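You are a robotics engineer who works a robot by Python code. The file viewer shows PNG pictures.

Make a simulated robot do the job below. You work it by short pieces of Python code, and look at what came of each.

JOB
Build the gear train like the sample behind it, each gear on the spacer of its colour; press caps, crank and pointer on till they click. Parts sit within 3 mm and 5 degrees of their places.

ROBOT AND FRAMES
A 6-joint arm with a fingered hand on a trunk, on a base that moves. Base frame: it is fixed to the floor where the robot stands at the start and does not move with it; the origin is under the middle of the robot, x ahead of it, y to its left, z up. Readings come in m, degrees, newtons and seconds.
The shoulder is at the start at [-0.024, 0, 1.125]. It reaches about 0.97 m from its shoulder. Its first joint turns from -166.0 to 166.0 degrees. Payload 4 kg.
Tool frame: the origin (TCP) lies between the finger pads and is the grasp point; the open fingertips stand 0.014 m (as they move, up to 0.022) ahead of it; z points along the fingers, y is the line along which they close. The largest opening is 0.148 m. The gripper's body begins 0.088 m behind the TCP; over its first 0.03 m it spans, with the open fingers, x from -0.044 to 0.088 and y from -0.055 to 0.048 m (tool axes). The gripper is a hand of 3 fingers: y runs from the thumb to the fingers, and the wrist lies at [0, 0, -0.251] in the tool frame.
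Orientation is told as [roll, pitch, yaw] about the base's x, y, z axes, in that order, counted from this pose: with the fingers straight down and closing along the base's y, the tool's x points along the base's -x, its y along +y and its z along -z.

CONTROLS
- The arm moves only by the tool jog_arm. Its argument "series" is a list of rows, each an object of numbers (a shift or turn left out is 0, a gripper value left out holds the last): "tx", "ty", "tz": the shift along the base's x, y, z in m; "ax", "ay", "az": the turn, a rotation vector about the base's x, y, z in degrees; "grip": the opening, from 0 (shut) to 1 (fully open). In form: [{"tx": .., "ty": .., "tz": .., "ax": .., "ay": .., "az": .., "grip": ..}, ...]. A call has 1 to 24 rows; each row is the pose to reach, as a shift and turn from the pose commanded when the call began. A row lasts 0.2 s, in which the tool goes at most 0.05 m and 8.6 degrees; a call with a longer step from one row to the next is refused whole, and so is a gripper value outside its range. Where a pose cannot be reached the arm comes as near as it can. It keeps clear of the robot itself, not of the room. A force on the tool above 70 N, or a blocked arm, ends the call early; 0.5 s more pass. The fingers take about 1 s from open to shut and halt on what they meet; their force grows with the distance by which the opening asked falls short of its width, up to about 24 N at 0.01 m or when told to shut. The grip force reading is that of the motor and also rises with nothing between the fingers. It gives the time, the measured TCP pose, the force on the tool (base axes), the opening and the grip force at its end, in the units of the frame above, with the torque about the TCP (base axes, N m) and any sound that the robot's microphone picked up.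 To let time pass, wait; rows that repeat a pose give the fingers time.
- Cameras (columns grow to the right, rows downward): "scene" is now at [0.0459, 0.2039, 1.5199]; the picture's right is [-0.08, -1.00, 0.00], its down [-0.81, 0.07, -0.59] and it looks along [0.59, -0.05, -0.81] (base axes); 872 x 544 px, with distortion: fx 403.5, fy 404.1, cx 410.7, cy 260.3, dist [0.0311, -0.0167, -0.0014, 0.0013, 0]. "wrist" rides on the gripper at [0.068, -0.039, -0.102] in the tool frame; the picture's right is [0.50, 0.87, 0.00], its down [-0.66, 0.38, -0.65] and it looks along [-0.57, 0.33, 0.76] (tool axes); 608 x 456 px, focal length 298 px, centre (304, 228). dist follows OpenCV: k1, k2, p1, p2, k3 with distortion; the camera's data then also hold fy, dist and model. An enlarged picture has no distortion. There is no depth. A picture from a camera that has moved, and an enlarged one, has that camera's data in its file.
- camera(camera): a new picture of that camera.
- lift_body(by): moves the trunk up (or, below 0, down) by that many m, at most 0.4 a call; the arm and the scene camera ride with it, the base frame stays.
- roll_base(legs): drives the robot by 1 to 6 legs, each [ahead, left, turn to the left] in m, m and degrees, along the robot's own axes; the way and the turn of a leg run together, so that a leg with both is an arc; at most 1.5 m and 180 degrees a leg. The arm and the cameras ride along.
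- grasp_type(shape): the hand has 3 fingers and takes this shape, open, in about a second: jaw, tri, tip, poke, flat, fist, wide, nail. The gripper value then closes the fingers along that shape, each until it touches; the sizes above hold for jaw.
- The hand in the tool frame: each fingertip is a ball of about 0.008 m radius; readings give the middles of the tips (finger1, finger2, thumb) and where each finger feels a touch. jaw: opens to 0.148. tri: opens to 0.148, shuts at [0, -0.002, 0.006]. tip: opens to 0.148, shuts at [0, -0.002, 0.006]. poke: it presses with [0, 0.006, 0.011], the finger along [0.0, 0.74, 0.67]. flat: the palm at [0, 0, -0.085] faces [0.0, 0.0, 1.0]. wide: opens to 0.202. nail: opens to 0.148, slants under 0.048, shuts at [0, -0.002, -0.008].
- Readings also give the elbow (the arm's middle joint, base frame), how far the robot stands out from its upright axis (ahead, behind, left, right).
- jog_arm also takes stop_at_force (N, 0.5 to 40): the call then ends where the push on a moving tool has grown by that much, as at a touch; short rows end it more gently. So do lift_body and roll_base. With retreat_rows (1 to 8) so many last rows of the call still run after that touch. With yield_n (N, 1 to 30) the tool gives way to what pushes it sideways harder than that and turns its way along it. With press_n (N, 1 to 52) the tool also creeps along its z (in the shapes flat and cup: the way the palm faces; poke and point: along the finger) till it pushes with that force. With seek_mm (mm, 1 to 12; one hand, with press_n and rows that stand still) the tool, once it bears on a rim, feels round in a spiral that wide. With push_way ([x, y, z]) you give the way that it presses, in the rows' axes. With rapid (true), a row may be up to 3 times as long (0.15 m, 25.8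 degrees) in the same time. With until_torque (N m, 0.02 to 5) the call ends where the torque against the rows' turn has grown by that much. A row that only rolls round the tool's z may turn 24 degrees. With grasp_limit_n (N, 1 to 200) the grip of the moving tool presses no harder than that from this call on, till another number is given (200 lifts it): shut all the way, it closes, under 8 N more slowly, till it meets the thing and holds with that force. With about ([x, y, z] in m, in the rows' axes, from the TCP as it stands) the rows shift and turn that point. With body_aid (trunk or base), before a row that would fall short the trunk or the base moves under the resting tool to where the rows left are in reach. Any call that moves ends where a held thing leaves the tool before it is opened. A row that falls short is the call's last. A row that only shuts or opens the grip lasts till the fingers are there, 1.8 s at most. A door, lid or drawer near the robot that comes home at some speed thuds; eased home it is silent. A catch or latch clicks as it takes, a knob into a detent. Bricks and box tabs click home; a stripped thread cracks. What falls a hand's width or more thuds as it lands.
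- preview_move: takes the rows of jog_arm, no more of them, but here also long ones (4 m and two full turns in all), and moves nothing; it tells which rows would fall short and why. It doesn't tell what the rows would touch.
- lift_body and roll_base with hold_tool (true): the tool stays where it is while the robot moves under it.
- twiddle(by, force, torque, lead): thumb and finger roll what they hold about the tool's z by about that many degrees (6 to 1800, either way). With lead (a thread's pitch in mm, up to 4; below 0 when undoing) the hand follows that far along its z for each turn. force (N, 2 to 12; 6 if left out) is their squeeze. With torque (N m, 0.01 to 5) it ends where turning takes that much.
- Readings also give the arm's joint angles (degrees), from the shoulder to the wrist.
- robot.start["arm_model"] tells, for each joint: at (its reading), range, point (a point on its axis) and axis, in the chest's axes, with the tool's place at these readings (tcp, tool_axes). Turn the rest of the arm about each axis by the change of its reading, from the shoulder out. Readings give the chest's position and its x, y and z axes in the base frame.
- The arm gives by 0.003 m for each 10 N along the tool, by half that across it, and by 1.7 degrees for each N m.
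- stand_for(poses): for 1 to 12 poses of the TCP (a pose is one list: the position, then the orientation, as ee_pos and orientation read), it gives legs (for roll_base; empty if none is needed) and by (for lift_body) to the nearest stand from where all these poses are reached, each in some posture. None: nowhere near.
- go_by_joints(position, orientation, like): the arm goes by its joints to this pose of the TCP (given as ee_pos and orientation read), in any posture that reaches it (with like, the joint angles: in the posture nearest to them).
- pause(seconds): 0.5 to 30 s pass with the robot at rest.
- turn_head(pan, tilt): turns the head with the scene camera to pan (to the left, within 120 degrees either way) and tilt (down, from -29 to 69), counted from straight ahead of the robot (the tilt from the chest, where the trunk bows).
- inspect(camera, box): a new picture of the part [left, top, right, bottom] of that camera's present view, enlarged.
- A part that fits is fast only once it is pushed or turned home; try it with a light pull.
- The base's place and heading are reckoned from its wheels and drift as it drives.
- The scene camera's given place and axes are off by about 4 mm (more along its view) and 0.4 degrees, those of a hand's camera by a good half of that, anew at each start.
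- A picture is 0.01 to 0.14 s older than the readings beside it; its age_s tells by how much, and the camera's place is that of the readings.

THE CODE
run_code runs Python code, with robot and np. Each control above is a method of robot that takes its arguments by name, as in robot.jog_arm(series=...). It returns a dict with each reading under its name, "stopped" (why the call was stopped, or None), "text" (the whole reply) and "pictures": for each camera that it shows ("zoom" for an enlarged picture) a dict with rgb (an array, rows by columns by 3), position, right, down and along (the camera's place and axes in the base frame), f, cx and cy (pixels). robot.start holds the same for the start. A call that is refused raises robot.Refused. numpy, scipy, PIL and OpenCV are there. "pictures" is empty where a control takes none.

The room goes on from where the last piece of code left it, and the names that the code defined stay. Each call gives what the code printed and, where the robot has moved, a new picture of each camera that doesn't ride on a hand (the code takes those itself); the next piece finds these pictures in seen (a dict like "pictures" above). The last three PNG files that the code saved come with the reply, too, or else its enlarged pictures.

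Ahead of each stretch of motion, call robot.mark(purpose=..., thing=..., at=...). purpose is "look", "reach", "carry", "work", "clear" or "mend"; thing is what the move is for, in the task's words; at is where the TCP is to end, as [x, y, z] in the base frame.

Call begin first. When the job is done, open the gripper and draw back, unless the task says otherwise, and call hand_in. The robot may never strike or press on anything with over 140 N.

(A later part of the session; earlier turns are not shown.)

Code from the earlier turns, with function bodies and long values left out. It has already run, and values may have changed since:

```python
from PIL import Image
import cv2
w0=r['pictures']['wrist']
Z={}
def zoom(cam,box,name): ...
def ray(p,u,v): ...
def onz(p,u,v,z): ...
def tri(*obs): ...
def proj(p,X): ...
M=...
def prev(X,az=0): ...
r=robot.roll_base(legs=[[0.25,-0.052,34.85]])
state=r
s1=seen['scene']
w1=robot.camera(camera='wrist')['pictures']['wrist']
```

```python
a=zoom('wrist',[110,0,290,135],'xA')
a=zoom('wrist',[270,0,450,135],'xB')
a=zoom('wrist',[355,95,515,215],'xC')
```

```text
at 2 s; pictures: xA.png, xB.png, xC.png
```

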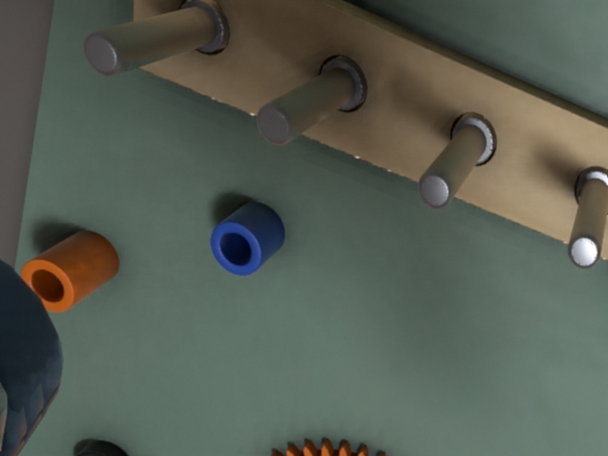

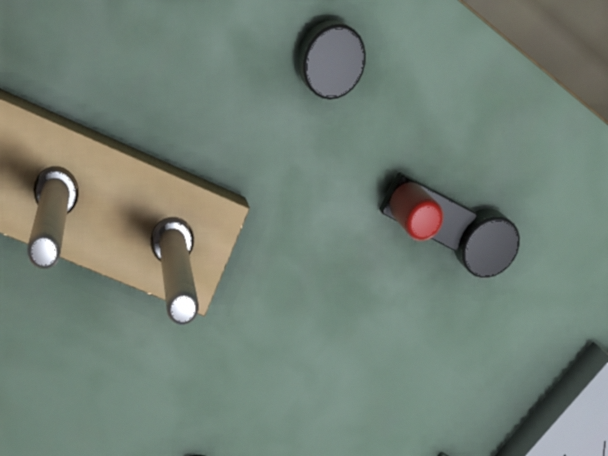

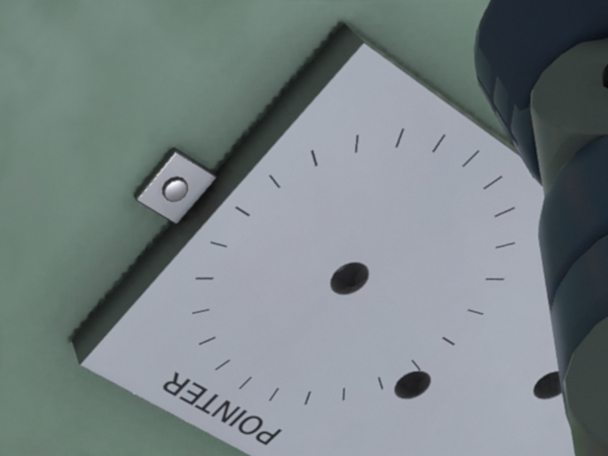

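```python
a=zoom('wrist',[120,120,320,270],'xD')
a=zoom('wrist',[280,215,480,375],'xE')
a=zoom('scene',[305,165,460,265],'tF')
```

```text
at 2 s; pictures: xD.png, xE.png, tF.png
```

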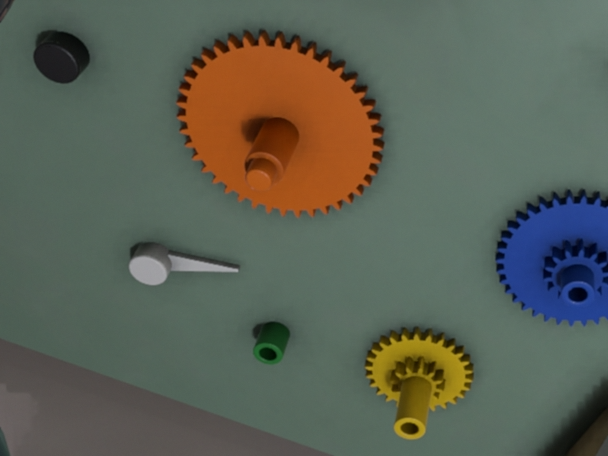

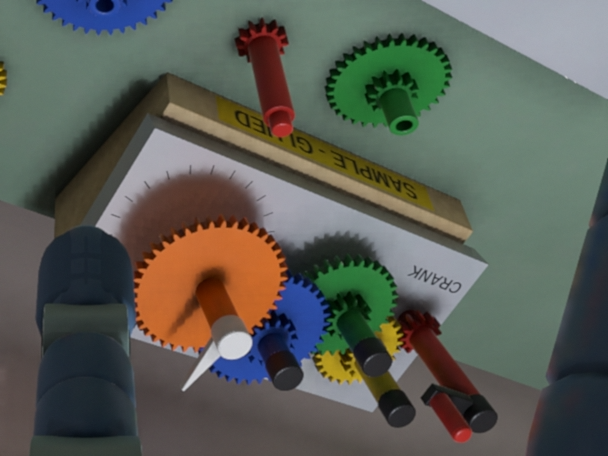

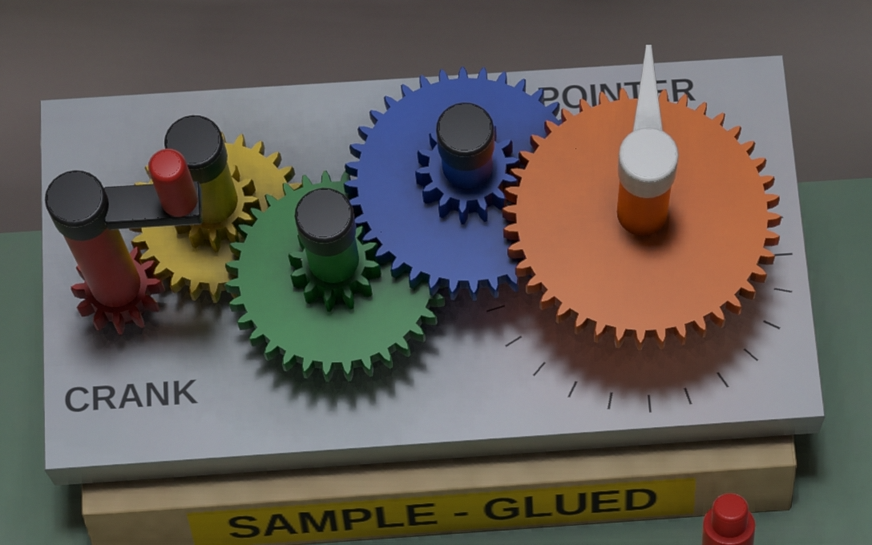

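```python
from scipy.optimize import least_squares
from scipy.spatial.transform import Rotation as Rot
OBS={k:list(v) for k,v in M.items()}
def add(k,*o): OBS.setdefault(k,[]).extend(o)
add('h1',('sF',277,286),('tA',187.3,344.7))
add('h2',('sF',354,146),('tA',313.5,253.5))
add('h3',('sF',528,133),('tA',457,336))
add('h4',('sE',243,367.5),('tA',616.5,233.7),('xC',412.5,384.5))
add('h5',('tA',820.7,285.3),('xC',349.5,278))
add('pc1',('tB',465,52),('xC',81,362)); add('pc2',('tB',535,439),('xC',365,43))
add('pc3',('sF',66,139),('tA',104,98))
add('screw',('tB',527,244),('xC',175,189))
add('capB',('tB',746,96)); add('capA',('tC',192,465),('xB',334,61))
add('knob',('tB',830,406),('xB',425,220)); add('crank',('tB',723,445),('xB',490,247))
add('sh1',('tC',264,134),('xB',182,308)); add('sh2',('tC',396,102),('xB',43,251)); add('sh3',('sB',425,339),('tC',526,70),('xA',434,190))
add('sh4',('xA',272,124)); add('sh5',('tD',731,485),('xA',100,53))
add('sp_red',('tC',701,426)); add('sp_yel',('tC',395,461))
add('rackc',('tC',150,309),('xB',248,207))
add('sp_org',('tD',612,346),('xA',47,286)); add('sp_blu',('sB',397,288),('tD',523,448),('xA',236,249))
add('capC',('sB',249,119),('tD',466,232),('xD',57,63)); add('sp_grn',('tD',97,46),('xD',268,353))
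add('ptr',('sC',637,64),('tD',258,77),('xD',148,269)); add('ptrtip',('sC',581,147),('tD',176,121),('xD',239,269))
add('g_org',('sC',735,179),('tD',287,221),('xD',259,179))
add('g_yel',('tE',709,68),('xD',410,428)); add('g_blu',('tE',664,326),('xD',577,294)); add('g_red',('tE',394,287),('xE',282,130)); add('g_grn',('sD',120,339),('tE',151,386),('xE',404,125))
add('S_crank',('tF',74,195),('xE',482,420)); add('S_cap2',('tF',192,140),('xE',400,415)); add('S_cap3',('tF',323,213),('xE',376,362)); add('S_cap4',('tF',465,128),('xE',288,378)); add('S_ptr',('tF',648,153),('xE',235,345))
add('S_pc',('tF',46,468),('xE',488,264)); add('S_pc2',('tF',823,415),('xE',149,114)); add('S_knob',('tF',167,166),('xE',462,435))
CAL=dict(scene=np.zeros(6),wrist=np.zeros(6),odo=np.zeros(3))
def kind(n): return 'scene' if n[0] in 'st' else 'wrist'
def corr(p,k,old=False,cal=None):
    cal=cal or CAL
    q=dict(p);R=np.stack([p['right'],p['down'],p['along']],1)
    U,_,V=np.linalg.svd(R);R=U@V
    c=cal[k];pos=np.array(p['position'])+R@c[:3];R=R@Rot.from_rotvec(c[3:]).as_matrix()
    if old:
        Q=Rot.from_rotvec([0,0,cal['odo'][2]]).as_matrix();pos=Q@pos+np.array([*cal['odo'][:2],0]);R=Q@R
    q.update(position=pos,right=R[:,0],down=R[:,1],along=R[:,2]);return q
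def C(n,cal=None): return corr(Z[n],kind(n),n[0] in 'sw',cal)
SAMEZ=[['h1','h2','h3','h4','h5','pc1','pc2','pc3'],['sh1','sh2','sh3','sh4','sh5'],['capA','capB','capC'],['sp_red','sp_yel']]
PRI={}
def BA(verbose=True):
    keys=list(OBS);X0=np.array([tri(*[(C(n),u,v) for n,u,v in OBS[k]])[0] if len(OBS[k])>1 else PRI[k][0] for k in keys])
    names=sorted({o[0] for k in keys for o in OBS[k]})
    def f(x):
        cal=dict(scene=x[:6],wrist=x[6:12],odo=x[12:15]);X=x[15:].reshape(-1,3);cs={n:C(n,cal) for n in names};res=[]
        for k,Xk in zip(keys,X):
            for n,u,v in OBS[k]:
                d=np.linalg.norm(Xk-cs[n]['position'])
                sig=np.hypot(1.0,cs[n]['f']*0.00015/d)
                res+=list((proj(cs[n],Xk)-[u,v])/sig)
            if k in PRI: res+=list((Xk-PRI[k][0])/PRI[k][1])
        for g in SAMEZ:
            zz=np.array([X[keys.index(k),2] for k in g if k in keys]);res+=list((zz-zz.mean())/0.0002)
        res+=list(x[:6]/np.array([.003,.003,.005,.005,.005,.005]))+list(x[6:12]/np.array([.0017,.0017,.003,.003,.003,.003]))+list(x[12:15]/np.array([.01,.01,.02]))
        return np.array(res)
    s=least_squares(f,np.r_[CAL['scene'],CAL['wrist'],CAL['odo'],X0.ravel()],loss='soft_l1',x_scale=0.001)
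    x=s.x;CAL.update(scene=x[:6],wrist=x[6:12],odo=x[12:15]);PT={k:X for k,X in zip(keys,x[15:].reshape(-1,3))}
    cov=np.linalg.inv(s.jac.T@s.jac);sd=np.sqrt(np.diag(cov))
    print('rms',np.sqrt(np.mean(s.fun**2)),CAL,sd[:15])
    if verbose:
        for i,k in enumerate(keys):
            print(k,PT[k],sd[15+3*i:18+3*i],[round(float(np.linalg.norm(proj(C(n),PT[k])-[u,v])),1) for n,u,v in OBS[k]])
    return PT
PT=BA()
```

```text
rms 0.8135892331992629 {'scene': array([ 0.0007, -0.0043, -0.001 ,  0.0031, -0.0056,  0.0008]), 'wrist': array([ 0.0004, -0.0006,  0.0004, -0.0034, -0.0043, -0.0032]), 'odo': array([-0.0058, -0.0048,  0.0129])} [0.0028 0.0024 0.0038 0.0016 0.0026 0.0032 0.0018 0.0018 0.0026 0.0014 0.0031 0.0031 0.0024 0.0023 0.0006]
sp_red [ 0.5973 -0.0348  0.8077] [0.0023 0.0023 0.0047] [1.0, 1.3, 0.2]
sp_yel [0.5352 0.0473 0.8077] [0.0021 0.0021 0.0047] [0.6, 1.3, 0.3]
capA [0.4997 0.1036 0.8102] [0.002  0.002  0.0045] [0.8, 1.3, 1.1, 0.3]
knob [0.4861 0.1575 0.831 ] [0.002  0.0021 0.0044] [1.9, 0.6, 1.4, 1.1]
crank [0.4627 0.1835 0.8096] [0.0021 0.0021 0.0045] [0.6, 1.2, 0.4, 0.9]
sh1 [0.5701 0.1307 0.8954] [0.0021 0.0021 0.004 ] [0.5, 1.8, 1.6, 0.7]
sh2 [0.6019 0.0986 0.8955] [0.0022 0.0021 0.004 ] [0.4, 2.3, 1.2, 0.3]
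sh4 [0.6659 0.034  0.8954] [0.0025 0.0022 0.004 ] [0.7, 2.9, 0.8]
sh5 [0.6974 0.0019 0.8954] [0.0027 0.0023 0.004 ] [1.2, 1.3, 1.7, 1.6]
tcorner [ 0.6138 -0.1174  0.7983] [0.0027 0.0028 0.0049] [0.8, 1.0]
pc1 [0.5556 0.3325 0.8155] [0.0024 0.0029 0.0045] [0.5, 1.0, 0.5, 1.0]
pc2 [0.4284 0.2417 0.8156] [0.0022 0.0024 0.0045] [2.9, 0.8, 0.8, 1.7]
h5 [0.4451 0.3369 0.8155] [0.0024 0.0029 0.0045] [0.7, 0.4, 1.4, 1.2]
g_yel [0.8    0.3655 0.8507] [0.0036 0.0035 0.0044] [0.5, 0.7, 1.5, 0.4]
sp_grn [0.8691 0.3026 0.815 ] [0.0041 0.0033 0.0047] [0.6, 0.5, 0.7, 0.3]
g_blu [0.6727 0.3275 0.8298] [0.0028 0.003  0.0045] [0.5, 0.0, 0.5, 0.2]
g_red [0.5988 0.4202 0.8793] [0.0027 0.0035 0.0041] [1.5, 0.4, 0.6, 1.6]
capB [0.5973 0.2286 0.8101] [0.0024 0.0024 0.0046] [0.5, 0.6, 0.0]
sp_org [0.7934 0.0401 0.8364] [0.0034 0.0025 0.0045] [0.7, 0.6, 0.5, 0.7]
rackc [0.5408 0.1323 0.8143] [0.0021 0.0021 0.0045] [1.0, 1.8, 0.3, 0.7]
screw [0.4996 0.2769 0.8025] [0.0022 0.0025 0.0046] [1.0, 0.6, 0.2, 0.5]
h1 [0.3246 0.5    0.8156] [0.003  0.0039 0.0045] [0.4, 0.3]
h2 [0.3702 0.4838 0.8156] [0.0029 0.0038 0.0045] [0.7, 0.6]
h3 [0.3708 0.4279 0.8156] [0.0027 0.0034 0.0045] [0.8, 0.7]
h4 [0.4265 0.4028 0.8155] [0.0025 0.0033 0.0045] [0.4, 1.1, 2.0]
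pc3 [0.3794 0.5782 0.8156] [0.0031 0.0045 0.0045] [0.6, 0.7]
sh3 [0.634  0.0664 0.8955] [0.0023 0.0021 0.004 ] [0.6, 0.8, 0.4]
sp_blu [0.7276 0.0592 0.8269] [0.003  0.0023 0.0046] [0.7, 0.6, 0.4]
capC [0.8501 0.1072 0.8101] [0.0039 0.0026 0.0046] [0.6, 1.7, 1.2]
ptr [0.8988 0.2249 0.8071] [0.0044 0.003  0.0049] [0.4, 0.5, 0.1]
ptrtip [0.8576 0.2514 0.7974] [0.0041 0.003  0.0049] [0.8, 0.6, 0.3]
g_org [0.7781 0.1856 0.8474] [0.0033 0.0026 0.0045] [0.6, 0.4, 0.5]
g_grn [0.5307 0.4942 0.8398] [0.0027 0.004  0.0044] [0.4, 0.5, 0.1]
S_crank [0.5446 0.6585 0.9632] [0.0032 0.0052 0.0036] [0.5, 0.9]
S_cap2 [0.5938 0.645  0.9556] [0.0032 0.0052 0.0036] [0.1, 0.2]
S_cap3 [0.5958 0.5898 0.9446] [0.0031 0.0047 0.0037] [0.5, 0.9]
S_cap4 [0.6487 0.562  0.9567] [0.0031 0.0046 0.0036] [0.2, 0.3]
S_ptr [0.6631 0.4934 0.9659] [0.003  0.0041 0.0036] [0.2, 0.3]
S_pc [0.5025 0.667  0.8471] [0.0032 0.0053 0.0044] [0.2, 0.4]
S_pc2 [0.6828 0.4224 0.8407] [0.0031 0.0037 0.0046] [1.1, 9.1]
S_knob [0.5583 0.6239 0.9836] [0.0031 0.005  0.0035] [0.5, 1.0]
at 2 s; pictures: none, as the robot has not moved
```

```python
WMAX=0.148
def pos(): return np.array(state['ee_pos'])
def Rof(o): return Rot.from_euler('xyz',o,degrees=True)
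def brief(r):
    keys=['clock','ee_pos','orientation','contact_force','torque','width','gripper_force','stopped']
    print(' '.join(f"{k}={r.get(k)}" for k in keys))
    std=('clock','ee_pos','orientation','contact_force','torque','width','gripper_force','shape','joint angles','elbow','trunk travel','robot x','stands out','chest','head pan','fingertips')
    for l in r['text'].split('\n'):
        if l and not l.startswith(std): print('   >',l)
def jog(rows,quiet=False,**kw):
    global state
    r=robot.jog_arm(series=rows,**kw);state=r
    if not quiet: brief(r)
    return r
def polyline(pts,rad=0.04):
    pts=[np.array(p,float) for p in pts];out=[pts[0]]
    for i in range(1,len(pts)-1):
        a,b,c=pts[i-1:i+2];la=np.linalg.norm(b-a);lc=np.linalg.norm(c-b)
        if la<1e-6 or lc<1e-6: continue
        ra=min(rad,la*(0.5 if i>1 else 0.6));rc=min(rad,lc*(0.5 if i<len(pts)-2 else 0.6))
        p0=b+(a-b)/la*ra;p2=b+(c-b)/lc*rc
        for t in np.linspace(0,1,12): out.append((1-t)**2*p0+2*t*(1-t)*b+t*t*p2)
    out.append(pts[-1]);return np.array(out)
def plan(wps,ori=None,width=None,v=0.04,rad=0.04,turn=(0.0,1.0),gr=(0.0,0.8),nmin=2,w0=None):
    p0=pos();L=polyline([p0]+list(wps),rad);s=np.r_[0,np.cumsum(np.linalg.norm(np.diff(L,axis=0),axis=1))]
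    rv=np.zeros(3)
    if ori is not None:
        if np.isscalar(ori): ori=[0,0,ori]
        rv=np.degrees((Rof(ori)*Rof(state['orientation']).inv()).as_rotvec())
    w0=state['width'] if w0 is None else w0
    for n in range(nmin,60):
        k=np.arange(n)+0.5;vel=np.minimum(1,np.minimum(k/2.0,(n-k)/2.5));u=np.cumsum(vel)/vel.sum()
        X=np.stack([np.interp(u*s[-1],s,L[:,i]) for i in range(3)],1)-p0
        a=np.clip((u-turn[0])/(turn[1]-turn[0]),0,1)
        if np.linalg.norm(np.diff(np.vstack([np.zeros(3),X]),axis=0),axis=1).max()<=v and np.diff(np.r_[0,a]).max()*np.linalg.norm(rv)<=8.3: break
    rows=[]
    for i in range(n):
        d=dict(tx=X[i,0],ty=X[i,1],tz=X[i,2],ax=rv[0]*a[i],ay=rv[1]*a[i],az=rv[2]*a[i])
        if width is not None:
            g=np.clip((u[i]-gr[0])/(gr[1]-gr[0]),0,1)
            if g>0: d['grip']=np.clip((w0+(width-w0)*g)/WMAX,0,1)
        rows.append({k:round(float(x),5) for k,x in d.items()})
    return rows
def go(wps,ori=None,width=None,jk={},**kw):
    rows=plan(wps,ori,width,**kw)
    assert len(rows)<=24,len(rows)
    t=robot.preview_move(series=rows)['text']
    if not t.startswith('every row'): print('PREVIEW',t[:400]);raise RuntimeError('not in reach')
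    return jog(rows,**jk)
def mark(p,t,at): robot.mark(purpose=p,thing=t,at=[round(float(x),4) for x in at])
def wpic(name,save=True):
    Z[name]=robot.camera(camera='wrist')['pictures']['wrist']
    if save: Image.fromarray(Z[name]['rgb']).save(name+'.png')
    return Z[name]
T=np.array([*PT['sh1'][:2],0.93])
mark('reach','shaft 1',[*PT['sh1'][:2],0.875])
r=go([T],-15,0.036)
print(r['fingertips'],r['joint angles'])
wpic('y1')
```

```text
clock=4.7 ee_pos=[0.5699, 0.1314, 0.9311] orientation=[-0.1, 0.2, -14.9] contact_force=[0.5, 0.7, 0.9] torque=[0.02, -0.01, 0.02] width=0.0415 gripper_force=2.4 stopped=None
   > joints allow a turn about the tool's z of: [230.0, -110.0]
[[0.0226, 0.0141, 0.006], [-0.0226, 0.0143, 0.0062], [-0.0004, -0.0291, 0.0065]] [16.6, 12.8, 0.0, 130.4, 4.4, 29.7, -60.1]
at 5 s; pictures: scene, y1.png
```

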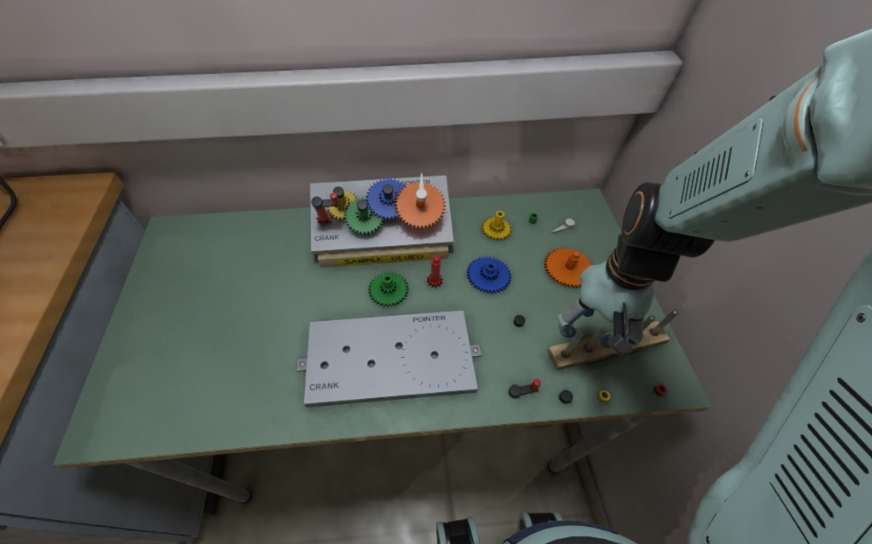

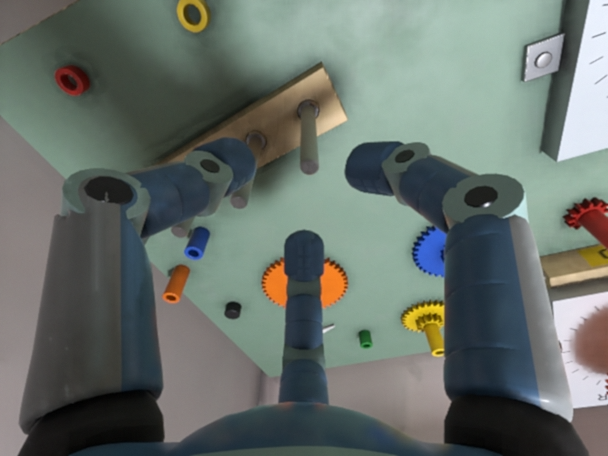

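```python
a=zoom('wrist',[220,50,420,200],'y1a')
a=zoom('wrist',[30,0,230,150],'y1b')
a=zoom('scene',[535,265,680,375],'t1a')
print(Z['y1a']['position'],Z['y1']['position'])
```

```text
[0.493  0.1099 1.0327] [0.493  0.1099 1.0327]
at 5 s; pictures: y1a.png, y1b.png, t1a.png
```

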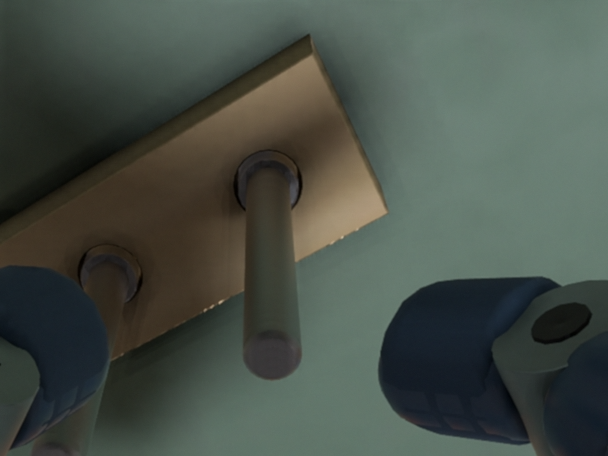

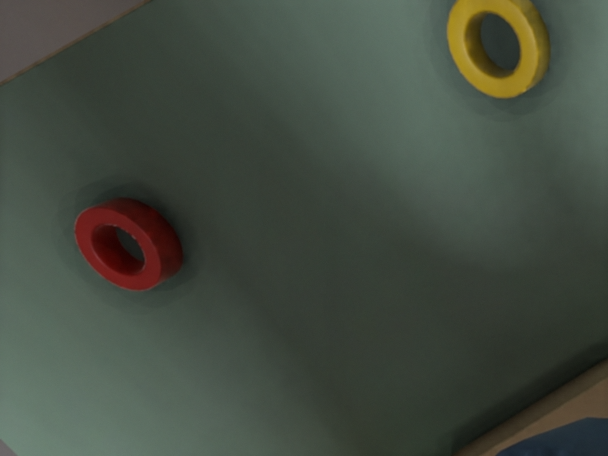

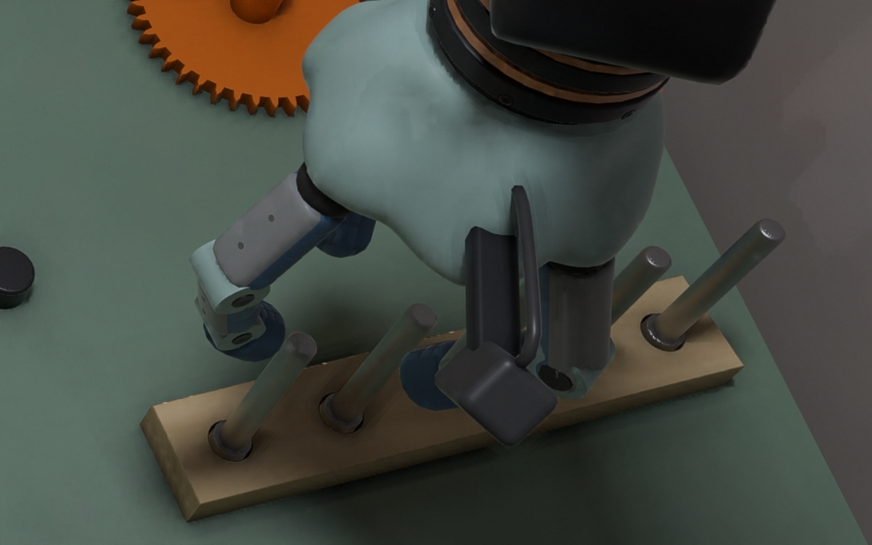

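```python
a=zoom('wrist',[140,190,380,370],'y1c')
a=zoom('wrist',[448,30,608,180],'y1d')
```

```text
at 5 s; pictures: y1c.png, y1d.png
```

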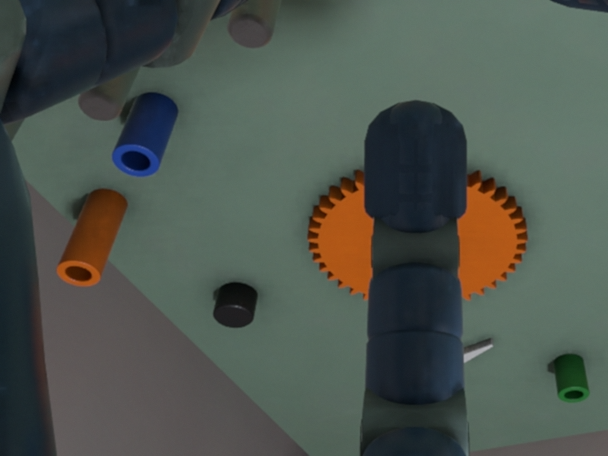

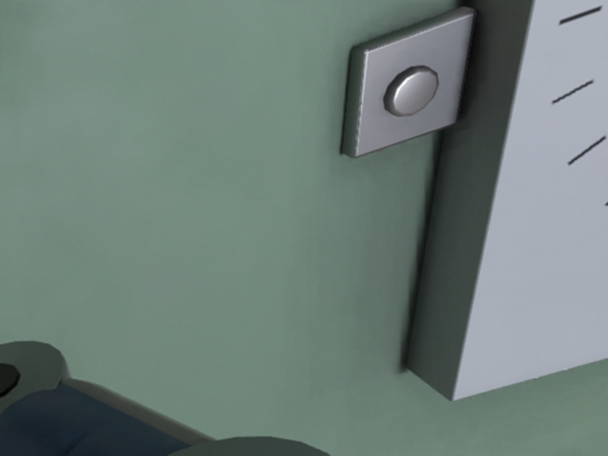

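```python
add('sh1',('y1a',272,357),('t1a',300,347));add('sh2',('y1c',250,32),('t1a',421,318));add('sh3',('y1c',100,104));add('sh4',('t1a',656,260));add('sh5',('t1a',770,232))
add('rackc',('y1a',313,52));add('sp_red',('y1b',118,249));add('sp_yel',('y1b',493,44))
add('sp_blu',('y1c',136,160));add('sp_org',('y1c',79,273));add('capC',('y1c',233,316));add('sp_grn',('y1c',573,394));add('ptrtip',('y1c',493,343))
add('pc1',('y1d',453,400));add('screw',('y1d',414,91))
add('rh1',('y1a',268,183),('tC',184,239),('sA',224,180),('xB',173,238))
OBS.pop('S_pc2')
PT=BA()
print(Z['t1a']['position'],Z['tC']['position'],Z['t1a']['along'],Z['tC']['along'])
```

```text
rms 0.7281672211714741 {'scene': array([-0.0023, -0.0042,  0.0045,  0.0024, -0.007 , -0.0012]), 'wrist': array([ 0.0032,  0.0011,  0.0063, -0.0032, -0.0017, -0.0047]), 'odo': array([-0.0072, -0.0037,  0.0126])} [0.0016 0.0022 0.003  0.0013 0.0023 0.0031 0.0007 0.002  0.0024 0.0011 0.0025 0.003  0.0011 0.0011 0.0006]
sp_red [ 0.5962 -0.0283  0.8068] [0.0008 0.0006 0.0031] [1.0, 1.4, 0.6, 0.4]
sp_yel [0.5343 0.0531 0.8069] [0.0005 0.0005 0.0031] [0.5, 1.5, 0.5, 0.1]
capA [0.4989 0.1091 0.8094] [0.0005 0.0006 0.0031] [0.7, 1.6, 1.1, 0.5]
knob [0.4854 0.1626 0.8301] [0.0005 0.0006 0.0031] [1.8, 0.8, 1.4, 1.0]
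crank [0.4619 0.1884 0.8087] [0.0005 0.0007 0.0031] [0.5, 1.4, 0.4, 0.9]
sh1 [0.5691 0.1363 0.8936] [0.0003 0.0004 0.0031] [0.7, 1.6, 2.6, 0.3, 1.2, 2.9]
sh2 [0.6008 0.1044 0.8936] [0.0004 0.0005 0.0031] [0.9, 2.2, 2.1, 0.2, 0.7, 2.9]
sh4 [0.6644 0.0403 0.8936] [0.0007 0.0006 0.0031] [1.3, 2.6, 1.5, 1.6]
sh5 [0.6959 0.0084 0.8936] [0.0007 0.0006 0.0031] [1.3, 1.4, 1.0, 1.9, 0.9]
tcorner [ 0.6126 -0.1104  0.7977] [0.0015 0.0008 0.0034] [0.9, 1.1]
pc1 [0.5541 0.3368 0.8147] [0.0008 0.0007 0.0031] [0.9, 0.8, 1.0, 1.3, 1.2]
pc2 [0.4277 0.2462 0.8149] [0.0006 0.0008 0.0031] [2.8, 0.8, 0.8, 1.5]
h5 [0.444  0.3409 0.8148] [0.0009 0.0009 0.0031] [0.6, 0.5, 1.4, 1.1]
g_yel [0.7967 0.37   0.8497] [0.0013 0.0012 0.0032] [0.6, 0.6, 1.6, 0.4]
sp_grn [0.8656 0.3076 0.8142] [0.0013 0.0013 0.0032] [0.6, 0.4, 1.1, 0.2, 1.4]
g_blu [0.6703 0.3321 0.8289] [0.001  0.0008 0.0032] [0.5, 0.1, 0.5, 0.3]
g_red [0.5966 0.4241 0.8782] [0.0012 0.0009 0.0032] [1.5, 0.3, 0.6, 1.4]
capB [0.5957 0.2336 0.8094] [0.0007 0.0005 0.0031] [0.4, 0.7, 0.1]
sp_org [0.7909 0.0465 0.8356] [0.0009 0.0009 0.0032] [0.8, 0.6, 0.2, 0.6, 0.9]
rackc [0.5395 0.1378 0.8137] [0.0004 0.0005 0.0031] [1.0, 1.4, 0.5, 1.7, 0.5]
screw [0.4981 0.2813 0.8022] [0.0007 0.0007 0.0031] [1.0, 0.2, 0.3, 1.3, 0.4]
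h1 [0.3239 0.5028 0.8148] [0.0015 0.0014 0.0031] [0.5, 0.5]
h2 [0.3693 0.4868 0.8148] [0.0014 0.0012 0.0031] [0.8, 0.7]
h3 [0.37   0.4312 0.8148] [0.0013 0.0012 0.0031] [0.9, 0.8]
h4 [0.4255 0.4064 0.8147] [0.0011 0.001  0.0031] [0.3, 1.1, 1.8]
pc3 [0.3782 0.5807 0.8148] [0.0017 0.0014 0.0031] [0.6, 0.7]
sh3 [0.6327 0.0724 0.8936] [0.0005 0.0005 0.0031] [0.8, 1.9, 0.2, 3.0]
sp_blu [0.7256 0.0654 0.8259] [0.0008 0.0007 0.0032] [0.9, 0.8, 0.2, 1.2]
capC [0.8472 0.1133 0.8093] [0.0011 0.0011 0.0031] [0.8, 1.9, 0.6, 1.7]
ptr [0.8951 0.2305 0.8064] [0.0015 0.0013 0.0034] [0.3, 0.4, 0.1]
ptrtip [0.8539 0.2566 0.7971] [0.0013 0.0012 0.0033] [0.8, 1.0, 0.2, 0.9]
g_org [0.7754 0.1912 0.8463] [0.001  0.0009 0.0033] [0.7, 0.5, 0.5]
g_grn [0.5288 0.4974 0.8389] [0.0014 0.0011 0.0032] [0.5, 0.6, 0.2]
S_crank [0.5422 0.6609 0.9616] [0.002  0.0015 0.0032] [0.5, 0.9]
S_cap2 [0.5911 0.6476 0.954 ] [0.002  0.0015 0.0032] [0.1, 0.2]
S_cap3 [0.5933 0.5927 0.943 ] [0.0018 0.0014 0.0032] [0.5, 1.0]
S_cap4 [0.646  0.5652 0.955 ] [0.0017 0.0013 0.0032] [0.2, 0.3]
S_ptr [0.6605 0.4971 0.9641] [0.0015 0.0012 0.0032] [0.2, 0.3]
S_pc [0.5002 0.6692 0.8463] [0.002  0.0016 0.0033] [0.2, 0.4]
S_knob [0.556  0.6265 0.9818] [0.0019 0.0014 0.0032] [0.5, 1.0]
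rh1 [0.5685 0.136  0.8143] [0.0005 0.0004 0.0032] [1.0, 1.3, 0.8, 1.2]
[0.1627 0.2164 1.5199] [0.163  0.2166 1.5199] [ 0.5056  0.3    -0.8089] [ 0.5053  0.2997 -0.8092]
at 5 s; pictures: none, as the robot has not moved
```

```python
VERR={}
def vkey(n): return (kind(n),)+tuple(np.round(Z[n]['position'],4))+tuple(np.round(Z[n]['along'],4))
def C(n,cal=None,verr=None):
    cal=dict(cal or CAL);verr=VERR if verr is None else verr
    k=kind(n);cal[k]=cal[k]+verr.get(vkey(n),np.zeros(6))
    return corr(Z[n],k,n[0] in 'sw',cal)
# nominal wrist camera in tool frame, from the readings
def toolcam(p,st):
    R=Rof(st['orientation'])*Rot.from_euler('y',180,degrees=True);R=R.as_matrix()
    return R.T@(p['position']-np.array(st['ee_pos'])),R.T@np.stack([p['right'],p['down'],p['along']],1)
print(toolcam(w0,robot.start));print(toolcam(Z['y1'],state))
rr=robot.camera(camera='wrist');print(rr['text']);print(rr.keys())
```

```text
(array([ 0.0655, -0.0394, -0.1006]), array([[ 0.502 , -0.6543, -0.5655],
       [ 0.8648,  0.3791,  0.329 ],
       [-0.0009, -0.6542,  0.7563]]))
(array([ 0.0691, -0.0407, -0.1013]), array([[ 0.5009, -0.6555, -0.5651],
       [ 0.8654,  0.379 ,  0.3275],
       [-0.0006, -0.6532,  0.7572]]))
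taken
dict_keys(['stopped', 'text', 'taken', 'pictures'])
at 5 s; pictures: none, as the robot has not moved
```

```python
rr=robot.preview_move(series=[{}]);print(rr)
state=robot.pause(seconds=0.5);print(state['text'])
p=wpic('y1n',False);print(p['position'],toolcam(p,state))
```

```text
{'stopped': None, 'text': 'every row is in reach\nfingertips at the last pose, as now bent (base frame): [[0.552, 0.15, 0.925], [0.596, 0.138, 0.925], [0.562, 0.102, 0.925]]', 'every row is in reach': '', 'fingertips at the last pose, as now bent (base frame)': [[0.552, 0.15, 0.925], [0.596, 0.138, 0.925], [0.562, 0.102, 0.925]], 'pictures': {}}
clock: 5.2
ee_pos: [0.57, 0.1314, 0.9314]
orientation: [0.0, 0.2, -14.8]
contact_force: [-0.3, 0.0, 0.3]
mean force: [0.33, 0.15, -0.12]
torque: [0.01, -0.01, -0.01]
width: 0.0363
gripper_force: 0.1
shape: jaw
fingertips: [[0.0211, 0.0116, 0.0055], [-0.0197, 0.0114, 0.004], [0.0, -0.0245, 0.005]]
joint angles: [16.6, 12.8, 0.0, 130.5, 4.5, 29.7, -60.2]
elbow: [0.3742, 0.0758, 1.4627]
trunk travel left (down, up): [-0.275, 0.042]
robot x, y, heading: [0.2442, 0.0259, 35.5]
stands out: [0.392, 0.278, 0.34, 0.26]
chest position: [0.1991, -0.0076, 1.1295]
chest axes: [[0.8079, 0.5742, -0.1322], [-0.5793, 0.8151, 0.0], [0.1078, 0.0766, 0.9912]]
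head pan, tilt: [-4.7, 54.0]
[0.4931 0.1098 1.0328] (array([ 0.0692, -0.0405, -0.1012]), array([[ 0.5003, -0.6556, -0.5656],
       [ 0.8658,  0.3793,  0.3261],
       [ 0.0007, -0.653 ,  0.7573]]))
at 5 s; pictures: scene
```

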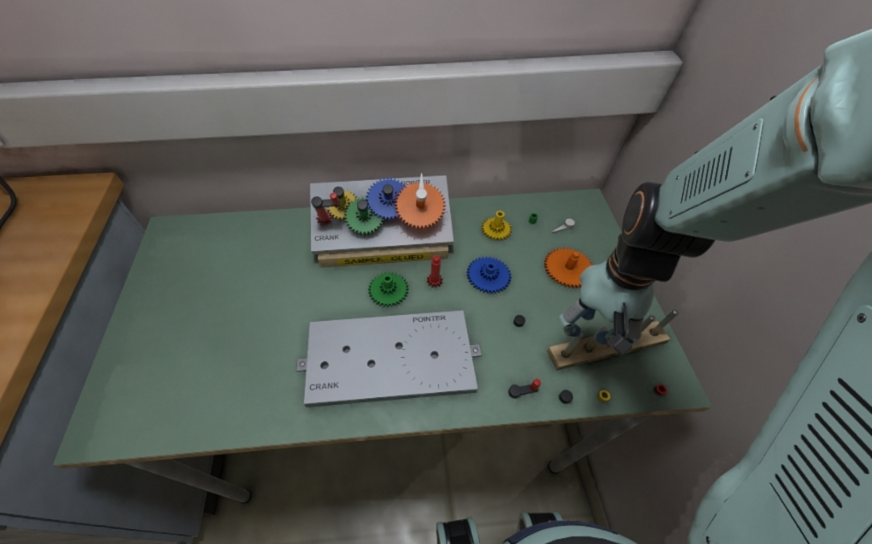

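```python
print(toolcam(w1,dict(ee_pos=[0.5786,0.1075,1.1223],orientation=[0,-0.1,35.5])))
print(w1['position'],Z['xA']['position'],Z['xE']['position'],s1['position'],Z['tA']['position'],Z['tF']['position'],seen['scene']['position'])
AM=robot.start['arm_model']
def fk(st):
    q=np.array(st['joint angles'])-np.array(AM['at']);p=np.array(AM['tcp']);R=np.array(AM['tool_axes']).T
    for i in range(6,-1,-1):
        if i==2: continue
        Q=Rot.from_rotvec(np.radians(q[i])*np.array(AM['axis'][i])).as_matrix();o=np.array(AM['point'][i]);p=o+Q@(p-o);R=Q@R
    A=np.array(st['chest axes']).T
    return np.array(st['chest position'])+A@p,A@R
print(fk(robot.start),fk(state))
```

```text
(array([ 0.0672, -0.0409, -0.1029]), array([[ 0.4989, -0.6564, -0.5657],
       [ 0.8666,  0.3778,  0.3259],
       [-0.0002, -0.653 ,  0.7574]]))
[0.5475 0.0351 1.2251] [0.5475 0.0351 1.2251] [0.5475 0.0351 1.2251] [0.163  0.2166 1.5199] [0.163  0.2166 1.5199] [0.163  0.2166 1.5199] [0.1628 0.2164 1.5199]
(array([ 0.3209, -0.1262,  1.1225]), array([[-1.    , -0.0001, -0.0003],
       [-0.0001,  1.    ,  0.    ],
       [ 0.0003,  0.    , -1.    ]])) (array([0.5689, 0.1308, 0.931 ]), array([[-0.9669,  0.2551, -0.004 ],
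       [ 0.2551,  0.9669, -0.0002],
       [ 0.0038, -0.0012, -1.    ]]))
at 5 s; pictures: none, as the robot has not moved
```

```python
im=Z['y1n']['rgb'];big=cv2.resize(im,None,fx=2,fy=2,interpolation=cv2.INTER_CUBIC)
g=cv2.cvtColor(big,cv2.COLOR_RGB2GRAY)
ov=np.stack([g,g[:,::-1],g[:,::-1]],-1);Image.fromarray(np.clip(ov*1.6,0,255).astype(np.uint8)).save('sym.png')
a=zoom('wrist',[204,120,404,270],'y1e')
```

```text
at 5 s; pictures: sym.png, y1e.png
```

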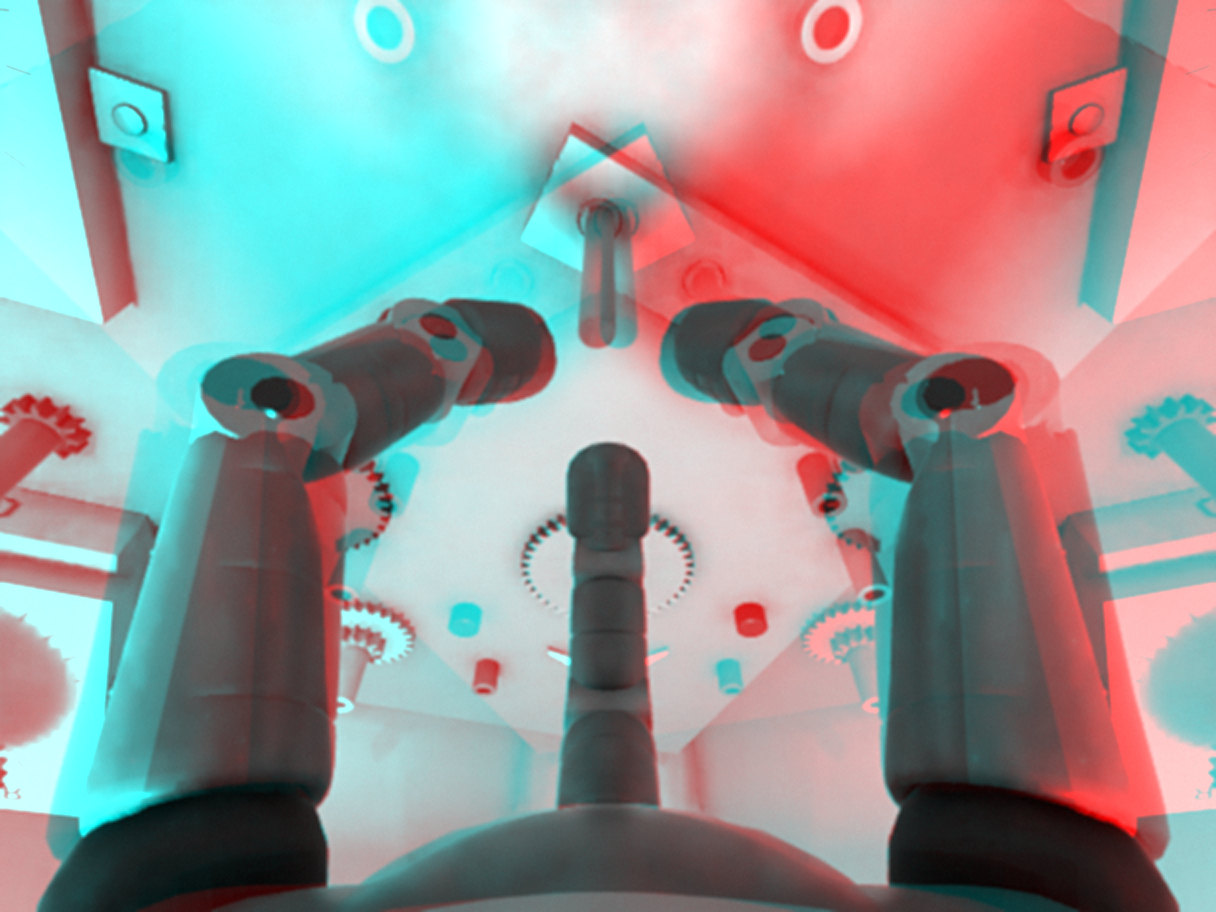

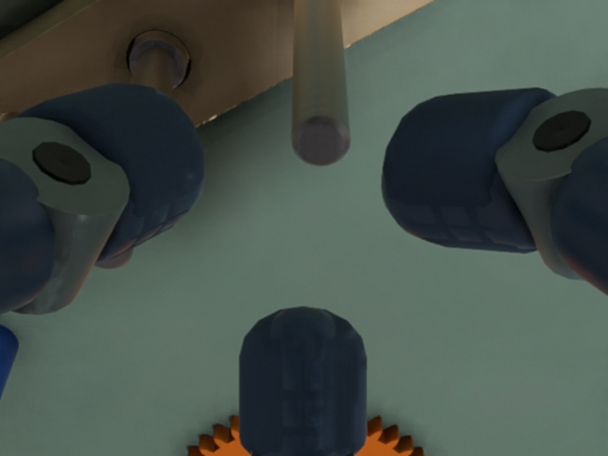

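```python
AZ=np.radians(-30);TILT=np.arccos(0.757)
er=np.array([np.cos(AZ),np.sin(AZ),0]);ez=np.array([0,0,1.])
c_al=-er*np.sin(TILT)+ez*np.cos(TILT);c_rt=np.array([0.5,np.sqrt(3)/2,0]);c_dn=np.cross(c_al,c_rt)
RC=np.stack([c_rt,c_dn,c_al],1);PC=er*0.0785+np.array([0,0,-0.102])
print(RC,PC)
FL=Rot.from_euler('y',180,degrees=True)
def tool_from_cam(p):
    R=np.stack([p['right'],p['down'],p['along']],1);U,_,V=np.linalg.svd(R);R=U@V@RC.T
    return p['position']-R@PC,R
def TC(n):
    q=dict(Z[n] if isinstance(n,str) else n);q.update(position=PC,right=RC[:,0],down=RC[:,1],along=RC[:,2]);return q
LOG=[]
def look(name,save=False):
    p=wpic(name,save);t,R=tool_from_cam(p);o=(Rot.from_matrix(R)*FL.inv()).as_euler('xyz',degrees=True)
    LOG.append((name,t,R,state));print(name,'camTCP',t,np.round(o,2),'| ee',state['ee_pos'],state['orientation'],'| fk',fk(state)[0])
    return t,R
t,R=look('y1n')
d=R@(c_rt*0.0029+er*0.0015);d[2]=0;print(d)
r=go([pos()+d+[0,0,-0.03],pos()+d+[0,0,-0.086]],width=0.026,v=0.03)
look('y2',True);print(r['fingertips'])
a=zoom('wrist',[204,100,404,250],'y2a');a=zoom('wrist',[204,220,404,370],'y2b')
```

```text
[[ 0.5    -0.6556 -0.5659]
 [ 0.866   0.3785  0.3267]
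 [ 0.     -0.6534  0.757 ]] [ 0.068  -0.0392 -0.102 ]
y1n camTCP [0.5685 0.1304 0.9305] [ -0.05   0.21 -14.78] | ee [0.57, 0.1314, 0.9314] [0.0, 0.2, -14.8] | fk [0.5689 0.1308 0.931 ]
[-0.0022  0.0024  0.    ]
clock=7.1 ee_pos=[0.5696, 0.1329, 0.8447] orientation=[0.1, 0.1, -15.3] contact_force=[0.2, 0.5, -0.4] torque=[0.01, -0.02, -0.01] width=0.0268 gripper_force=0.1 stopped=None
   > joints allow a turn about the tool's z of: [230.0, -110.0]
y2 camTCP [0.5692 0.1323 0.8447] [ -0.12   0.07 -15.22] | ee [0.5696, 0.1329, 0.8447] [0.1, 0.1, -15.3] | fk [0.5685 0.1332 0.8454]
[[0.0181, 0.0109, 0.0062], [-0.018, 0.0111, 0.0056], [0.0011, -0.0209, 0.0061]]
at 7 s; pictures: scene, y2.png, y2a.png, y2b.png
```

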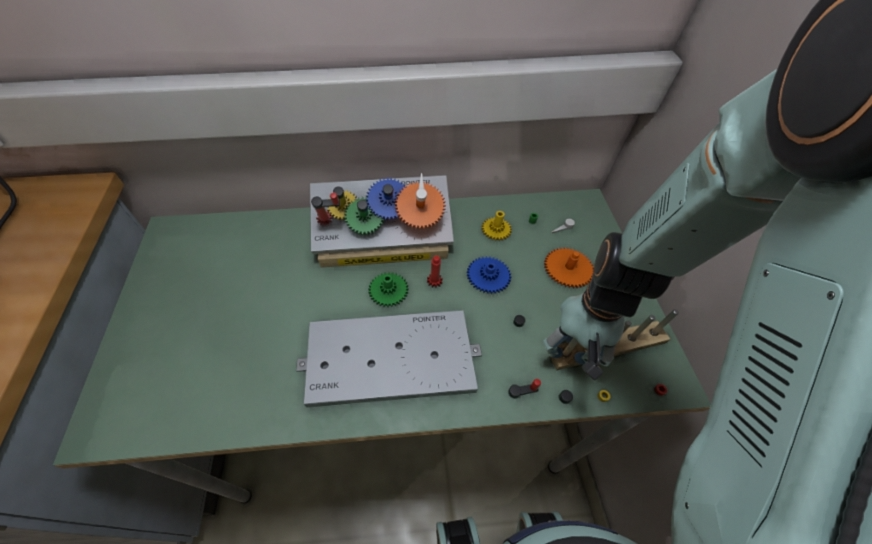

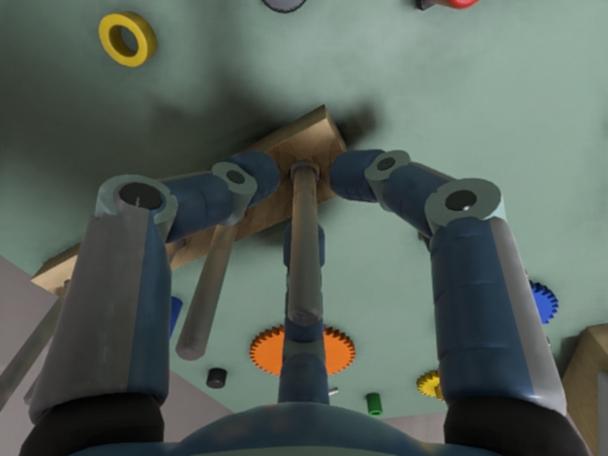

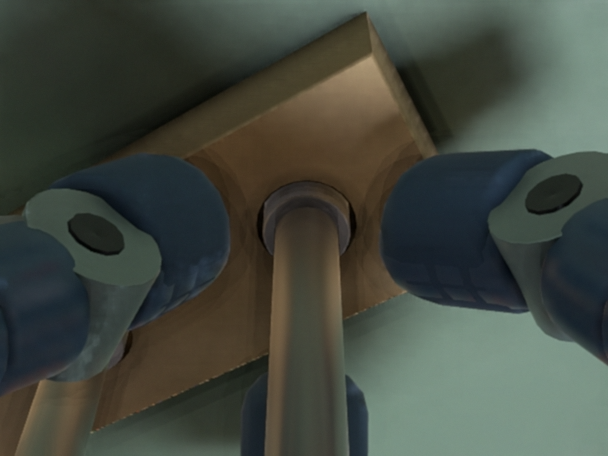

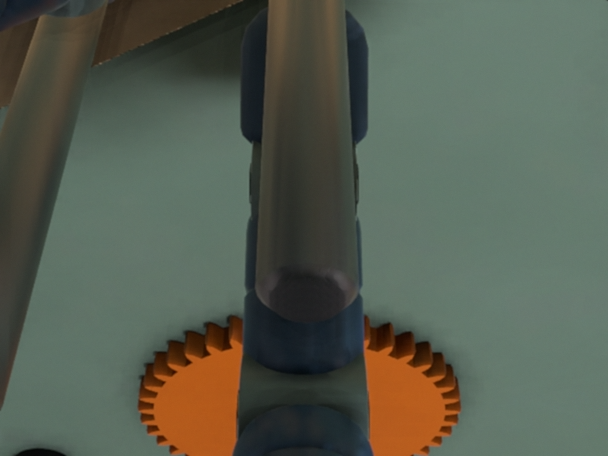

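```python
a=zoom('wrist',[70,0,190,90],'y2c');a=zoom('wrist',[160,300,400,430],'y2d')
t2,R2=tool_from_cam(Z['y2'])
for k,o in dict(top=(('y1a',272,357),('y2b',307,297)),top2=(('y1e',321,141),('y2b',307,297)),foot=(('y1a',268,183),('y2a',306.5,226)),rackc=(('y1a',313,52),('y2a',372,53))).items():
    X,e=tri(*[(Z[n],u,v) for n,u,v in o]);Xt=R2.T@(X-t2);print(k,X,np.round(e,4),'tool',Xt,'radial',Xt@er,'lat',Xt@c_rt)
```

```text
top [0.5631 0.1314 0.9008] [0.0004 0.0004] tool [ 0.0057 -0.0025 -0.0561] radial 0.006216003660379627 lat 0.0006670796442865205
top2 [0.5626 0.1313 0.9012] [0.0004 0.0004] tool [ 0.0062 -0.0028 -0.0564] radial 0.006781479947883349 lat 0.000680148836622844
foot [0.5594 0.1305 0.8309] [0.0004 0.0004] tool [ 0.009  -0.0043  0.0139] radial 0.009946790079463724 lat 0.0007953867774465269
rackc [0.5317 0.1317 0.8337] [0.0006 0.0006] tool [ 0.036  -0.0103  0.0111] radial 0.036372347875430845 lat 0.009080530846652174
at 7 s; pictures: y2c.png, y2d.png
```

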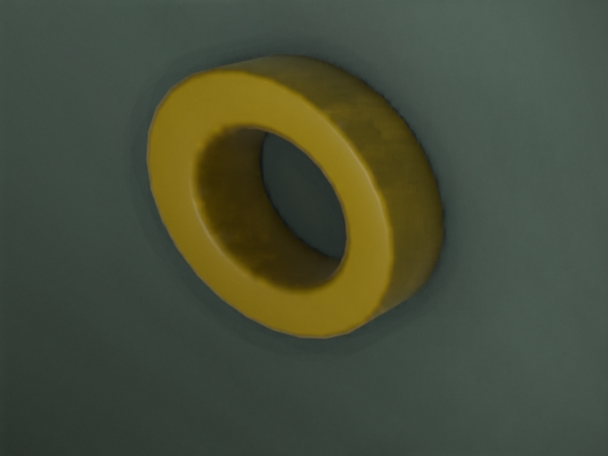

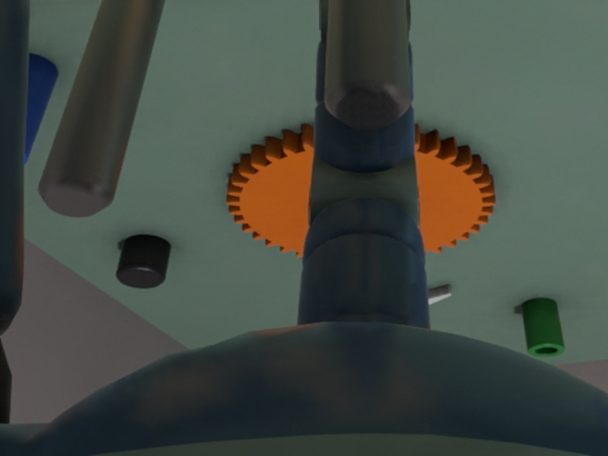

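```python
import time
d=R2@(er*0.0023+c_rt*0.0004);d[2]=0
row=dict(tx=float(d[0]),ty=float(d[1]))
r=jog([dict(row,grip=0.020/WMAX),dict(row,grip=0.0)])
print(r['fingertips'])
look('y3',True)
a=zoom('wrist',[204,100,404,250],'y3a');a=zoom('wrist',[204,220,404,370],'y3b')
```

```text
clock=8.9 ee_pos=[0.565, 0.1322, 0.8437] orientation=[0.1, 0.1, -15.3] contact_force=[0.3, 0.7, -0.7] torque=[0.0, 0.02, 0.0] width=0.0075 gripper_force=16.6 stopped=None
   > touch: [[0.0048, 0.0029, 0.0052], [-0.0034, 0.0029, 0.005], [-0.0001, -0.0035, 0.0056]]
   > joints allow a turn about the tool's z of: [230.0, -110.0]
[[0.0097, 0.0054, 0.005], [-0.0092, 0.0048, 0.0041], [0.0002, -0.0089, 0.0055]]
y3 camTCP [0.5664 0.1327 0.8444] [  0.02   0.15 -15.27] | ee [0.565, 0.1322, 0.8437] [0.1, 0.1, -15.3] | fk [0.5657 0.1329 0.8448]
at 9 s; pictures: scene, y3.png, y3a.png, y3b.png
```

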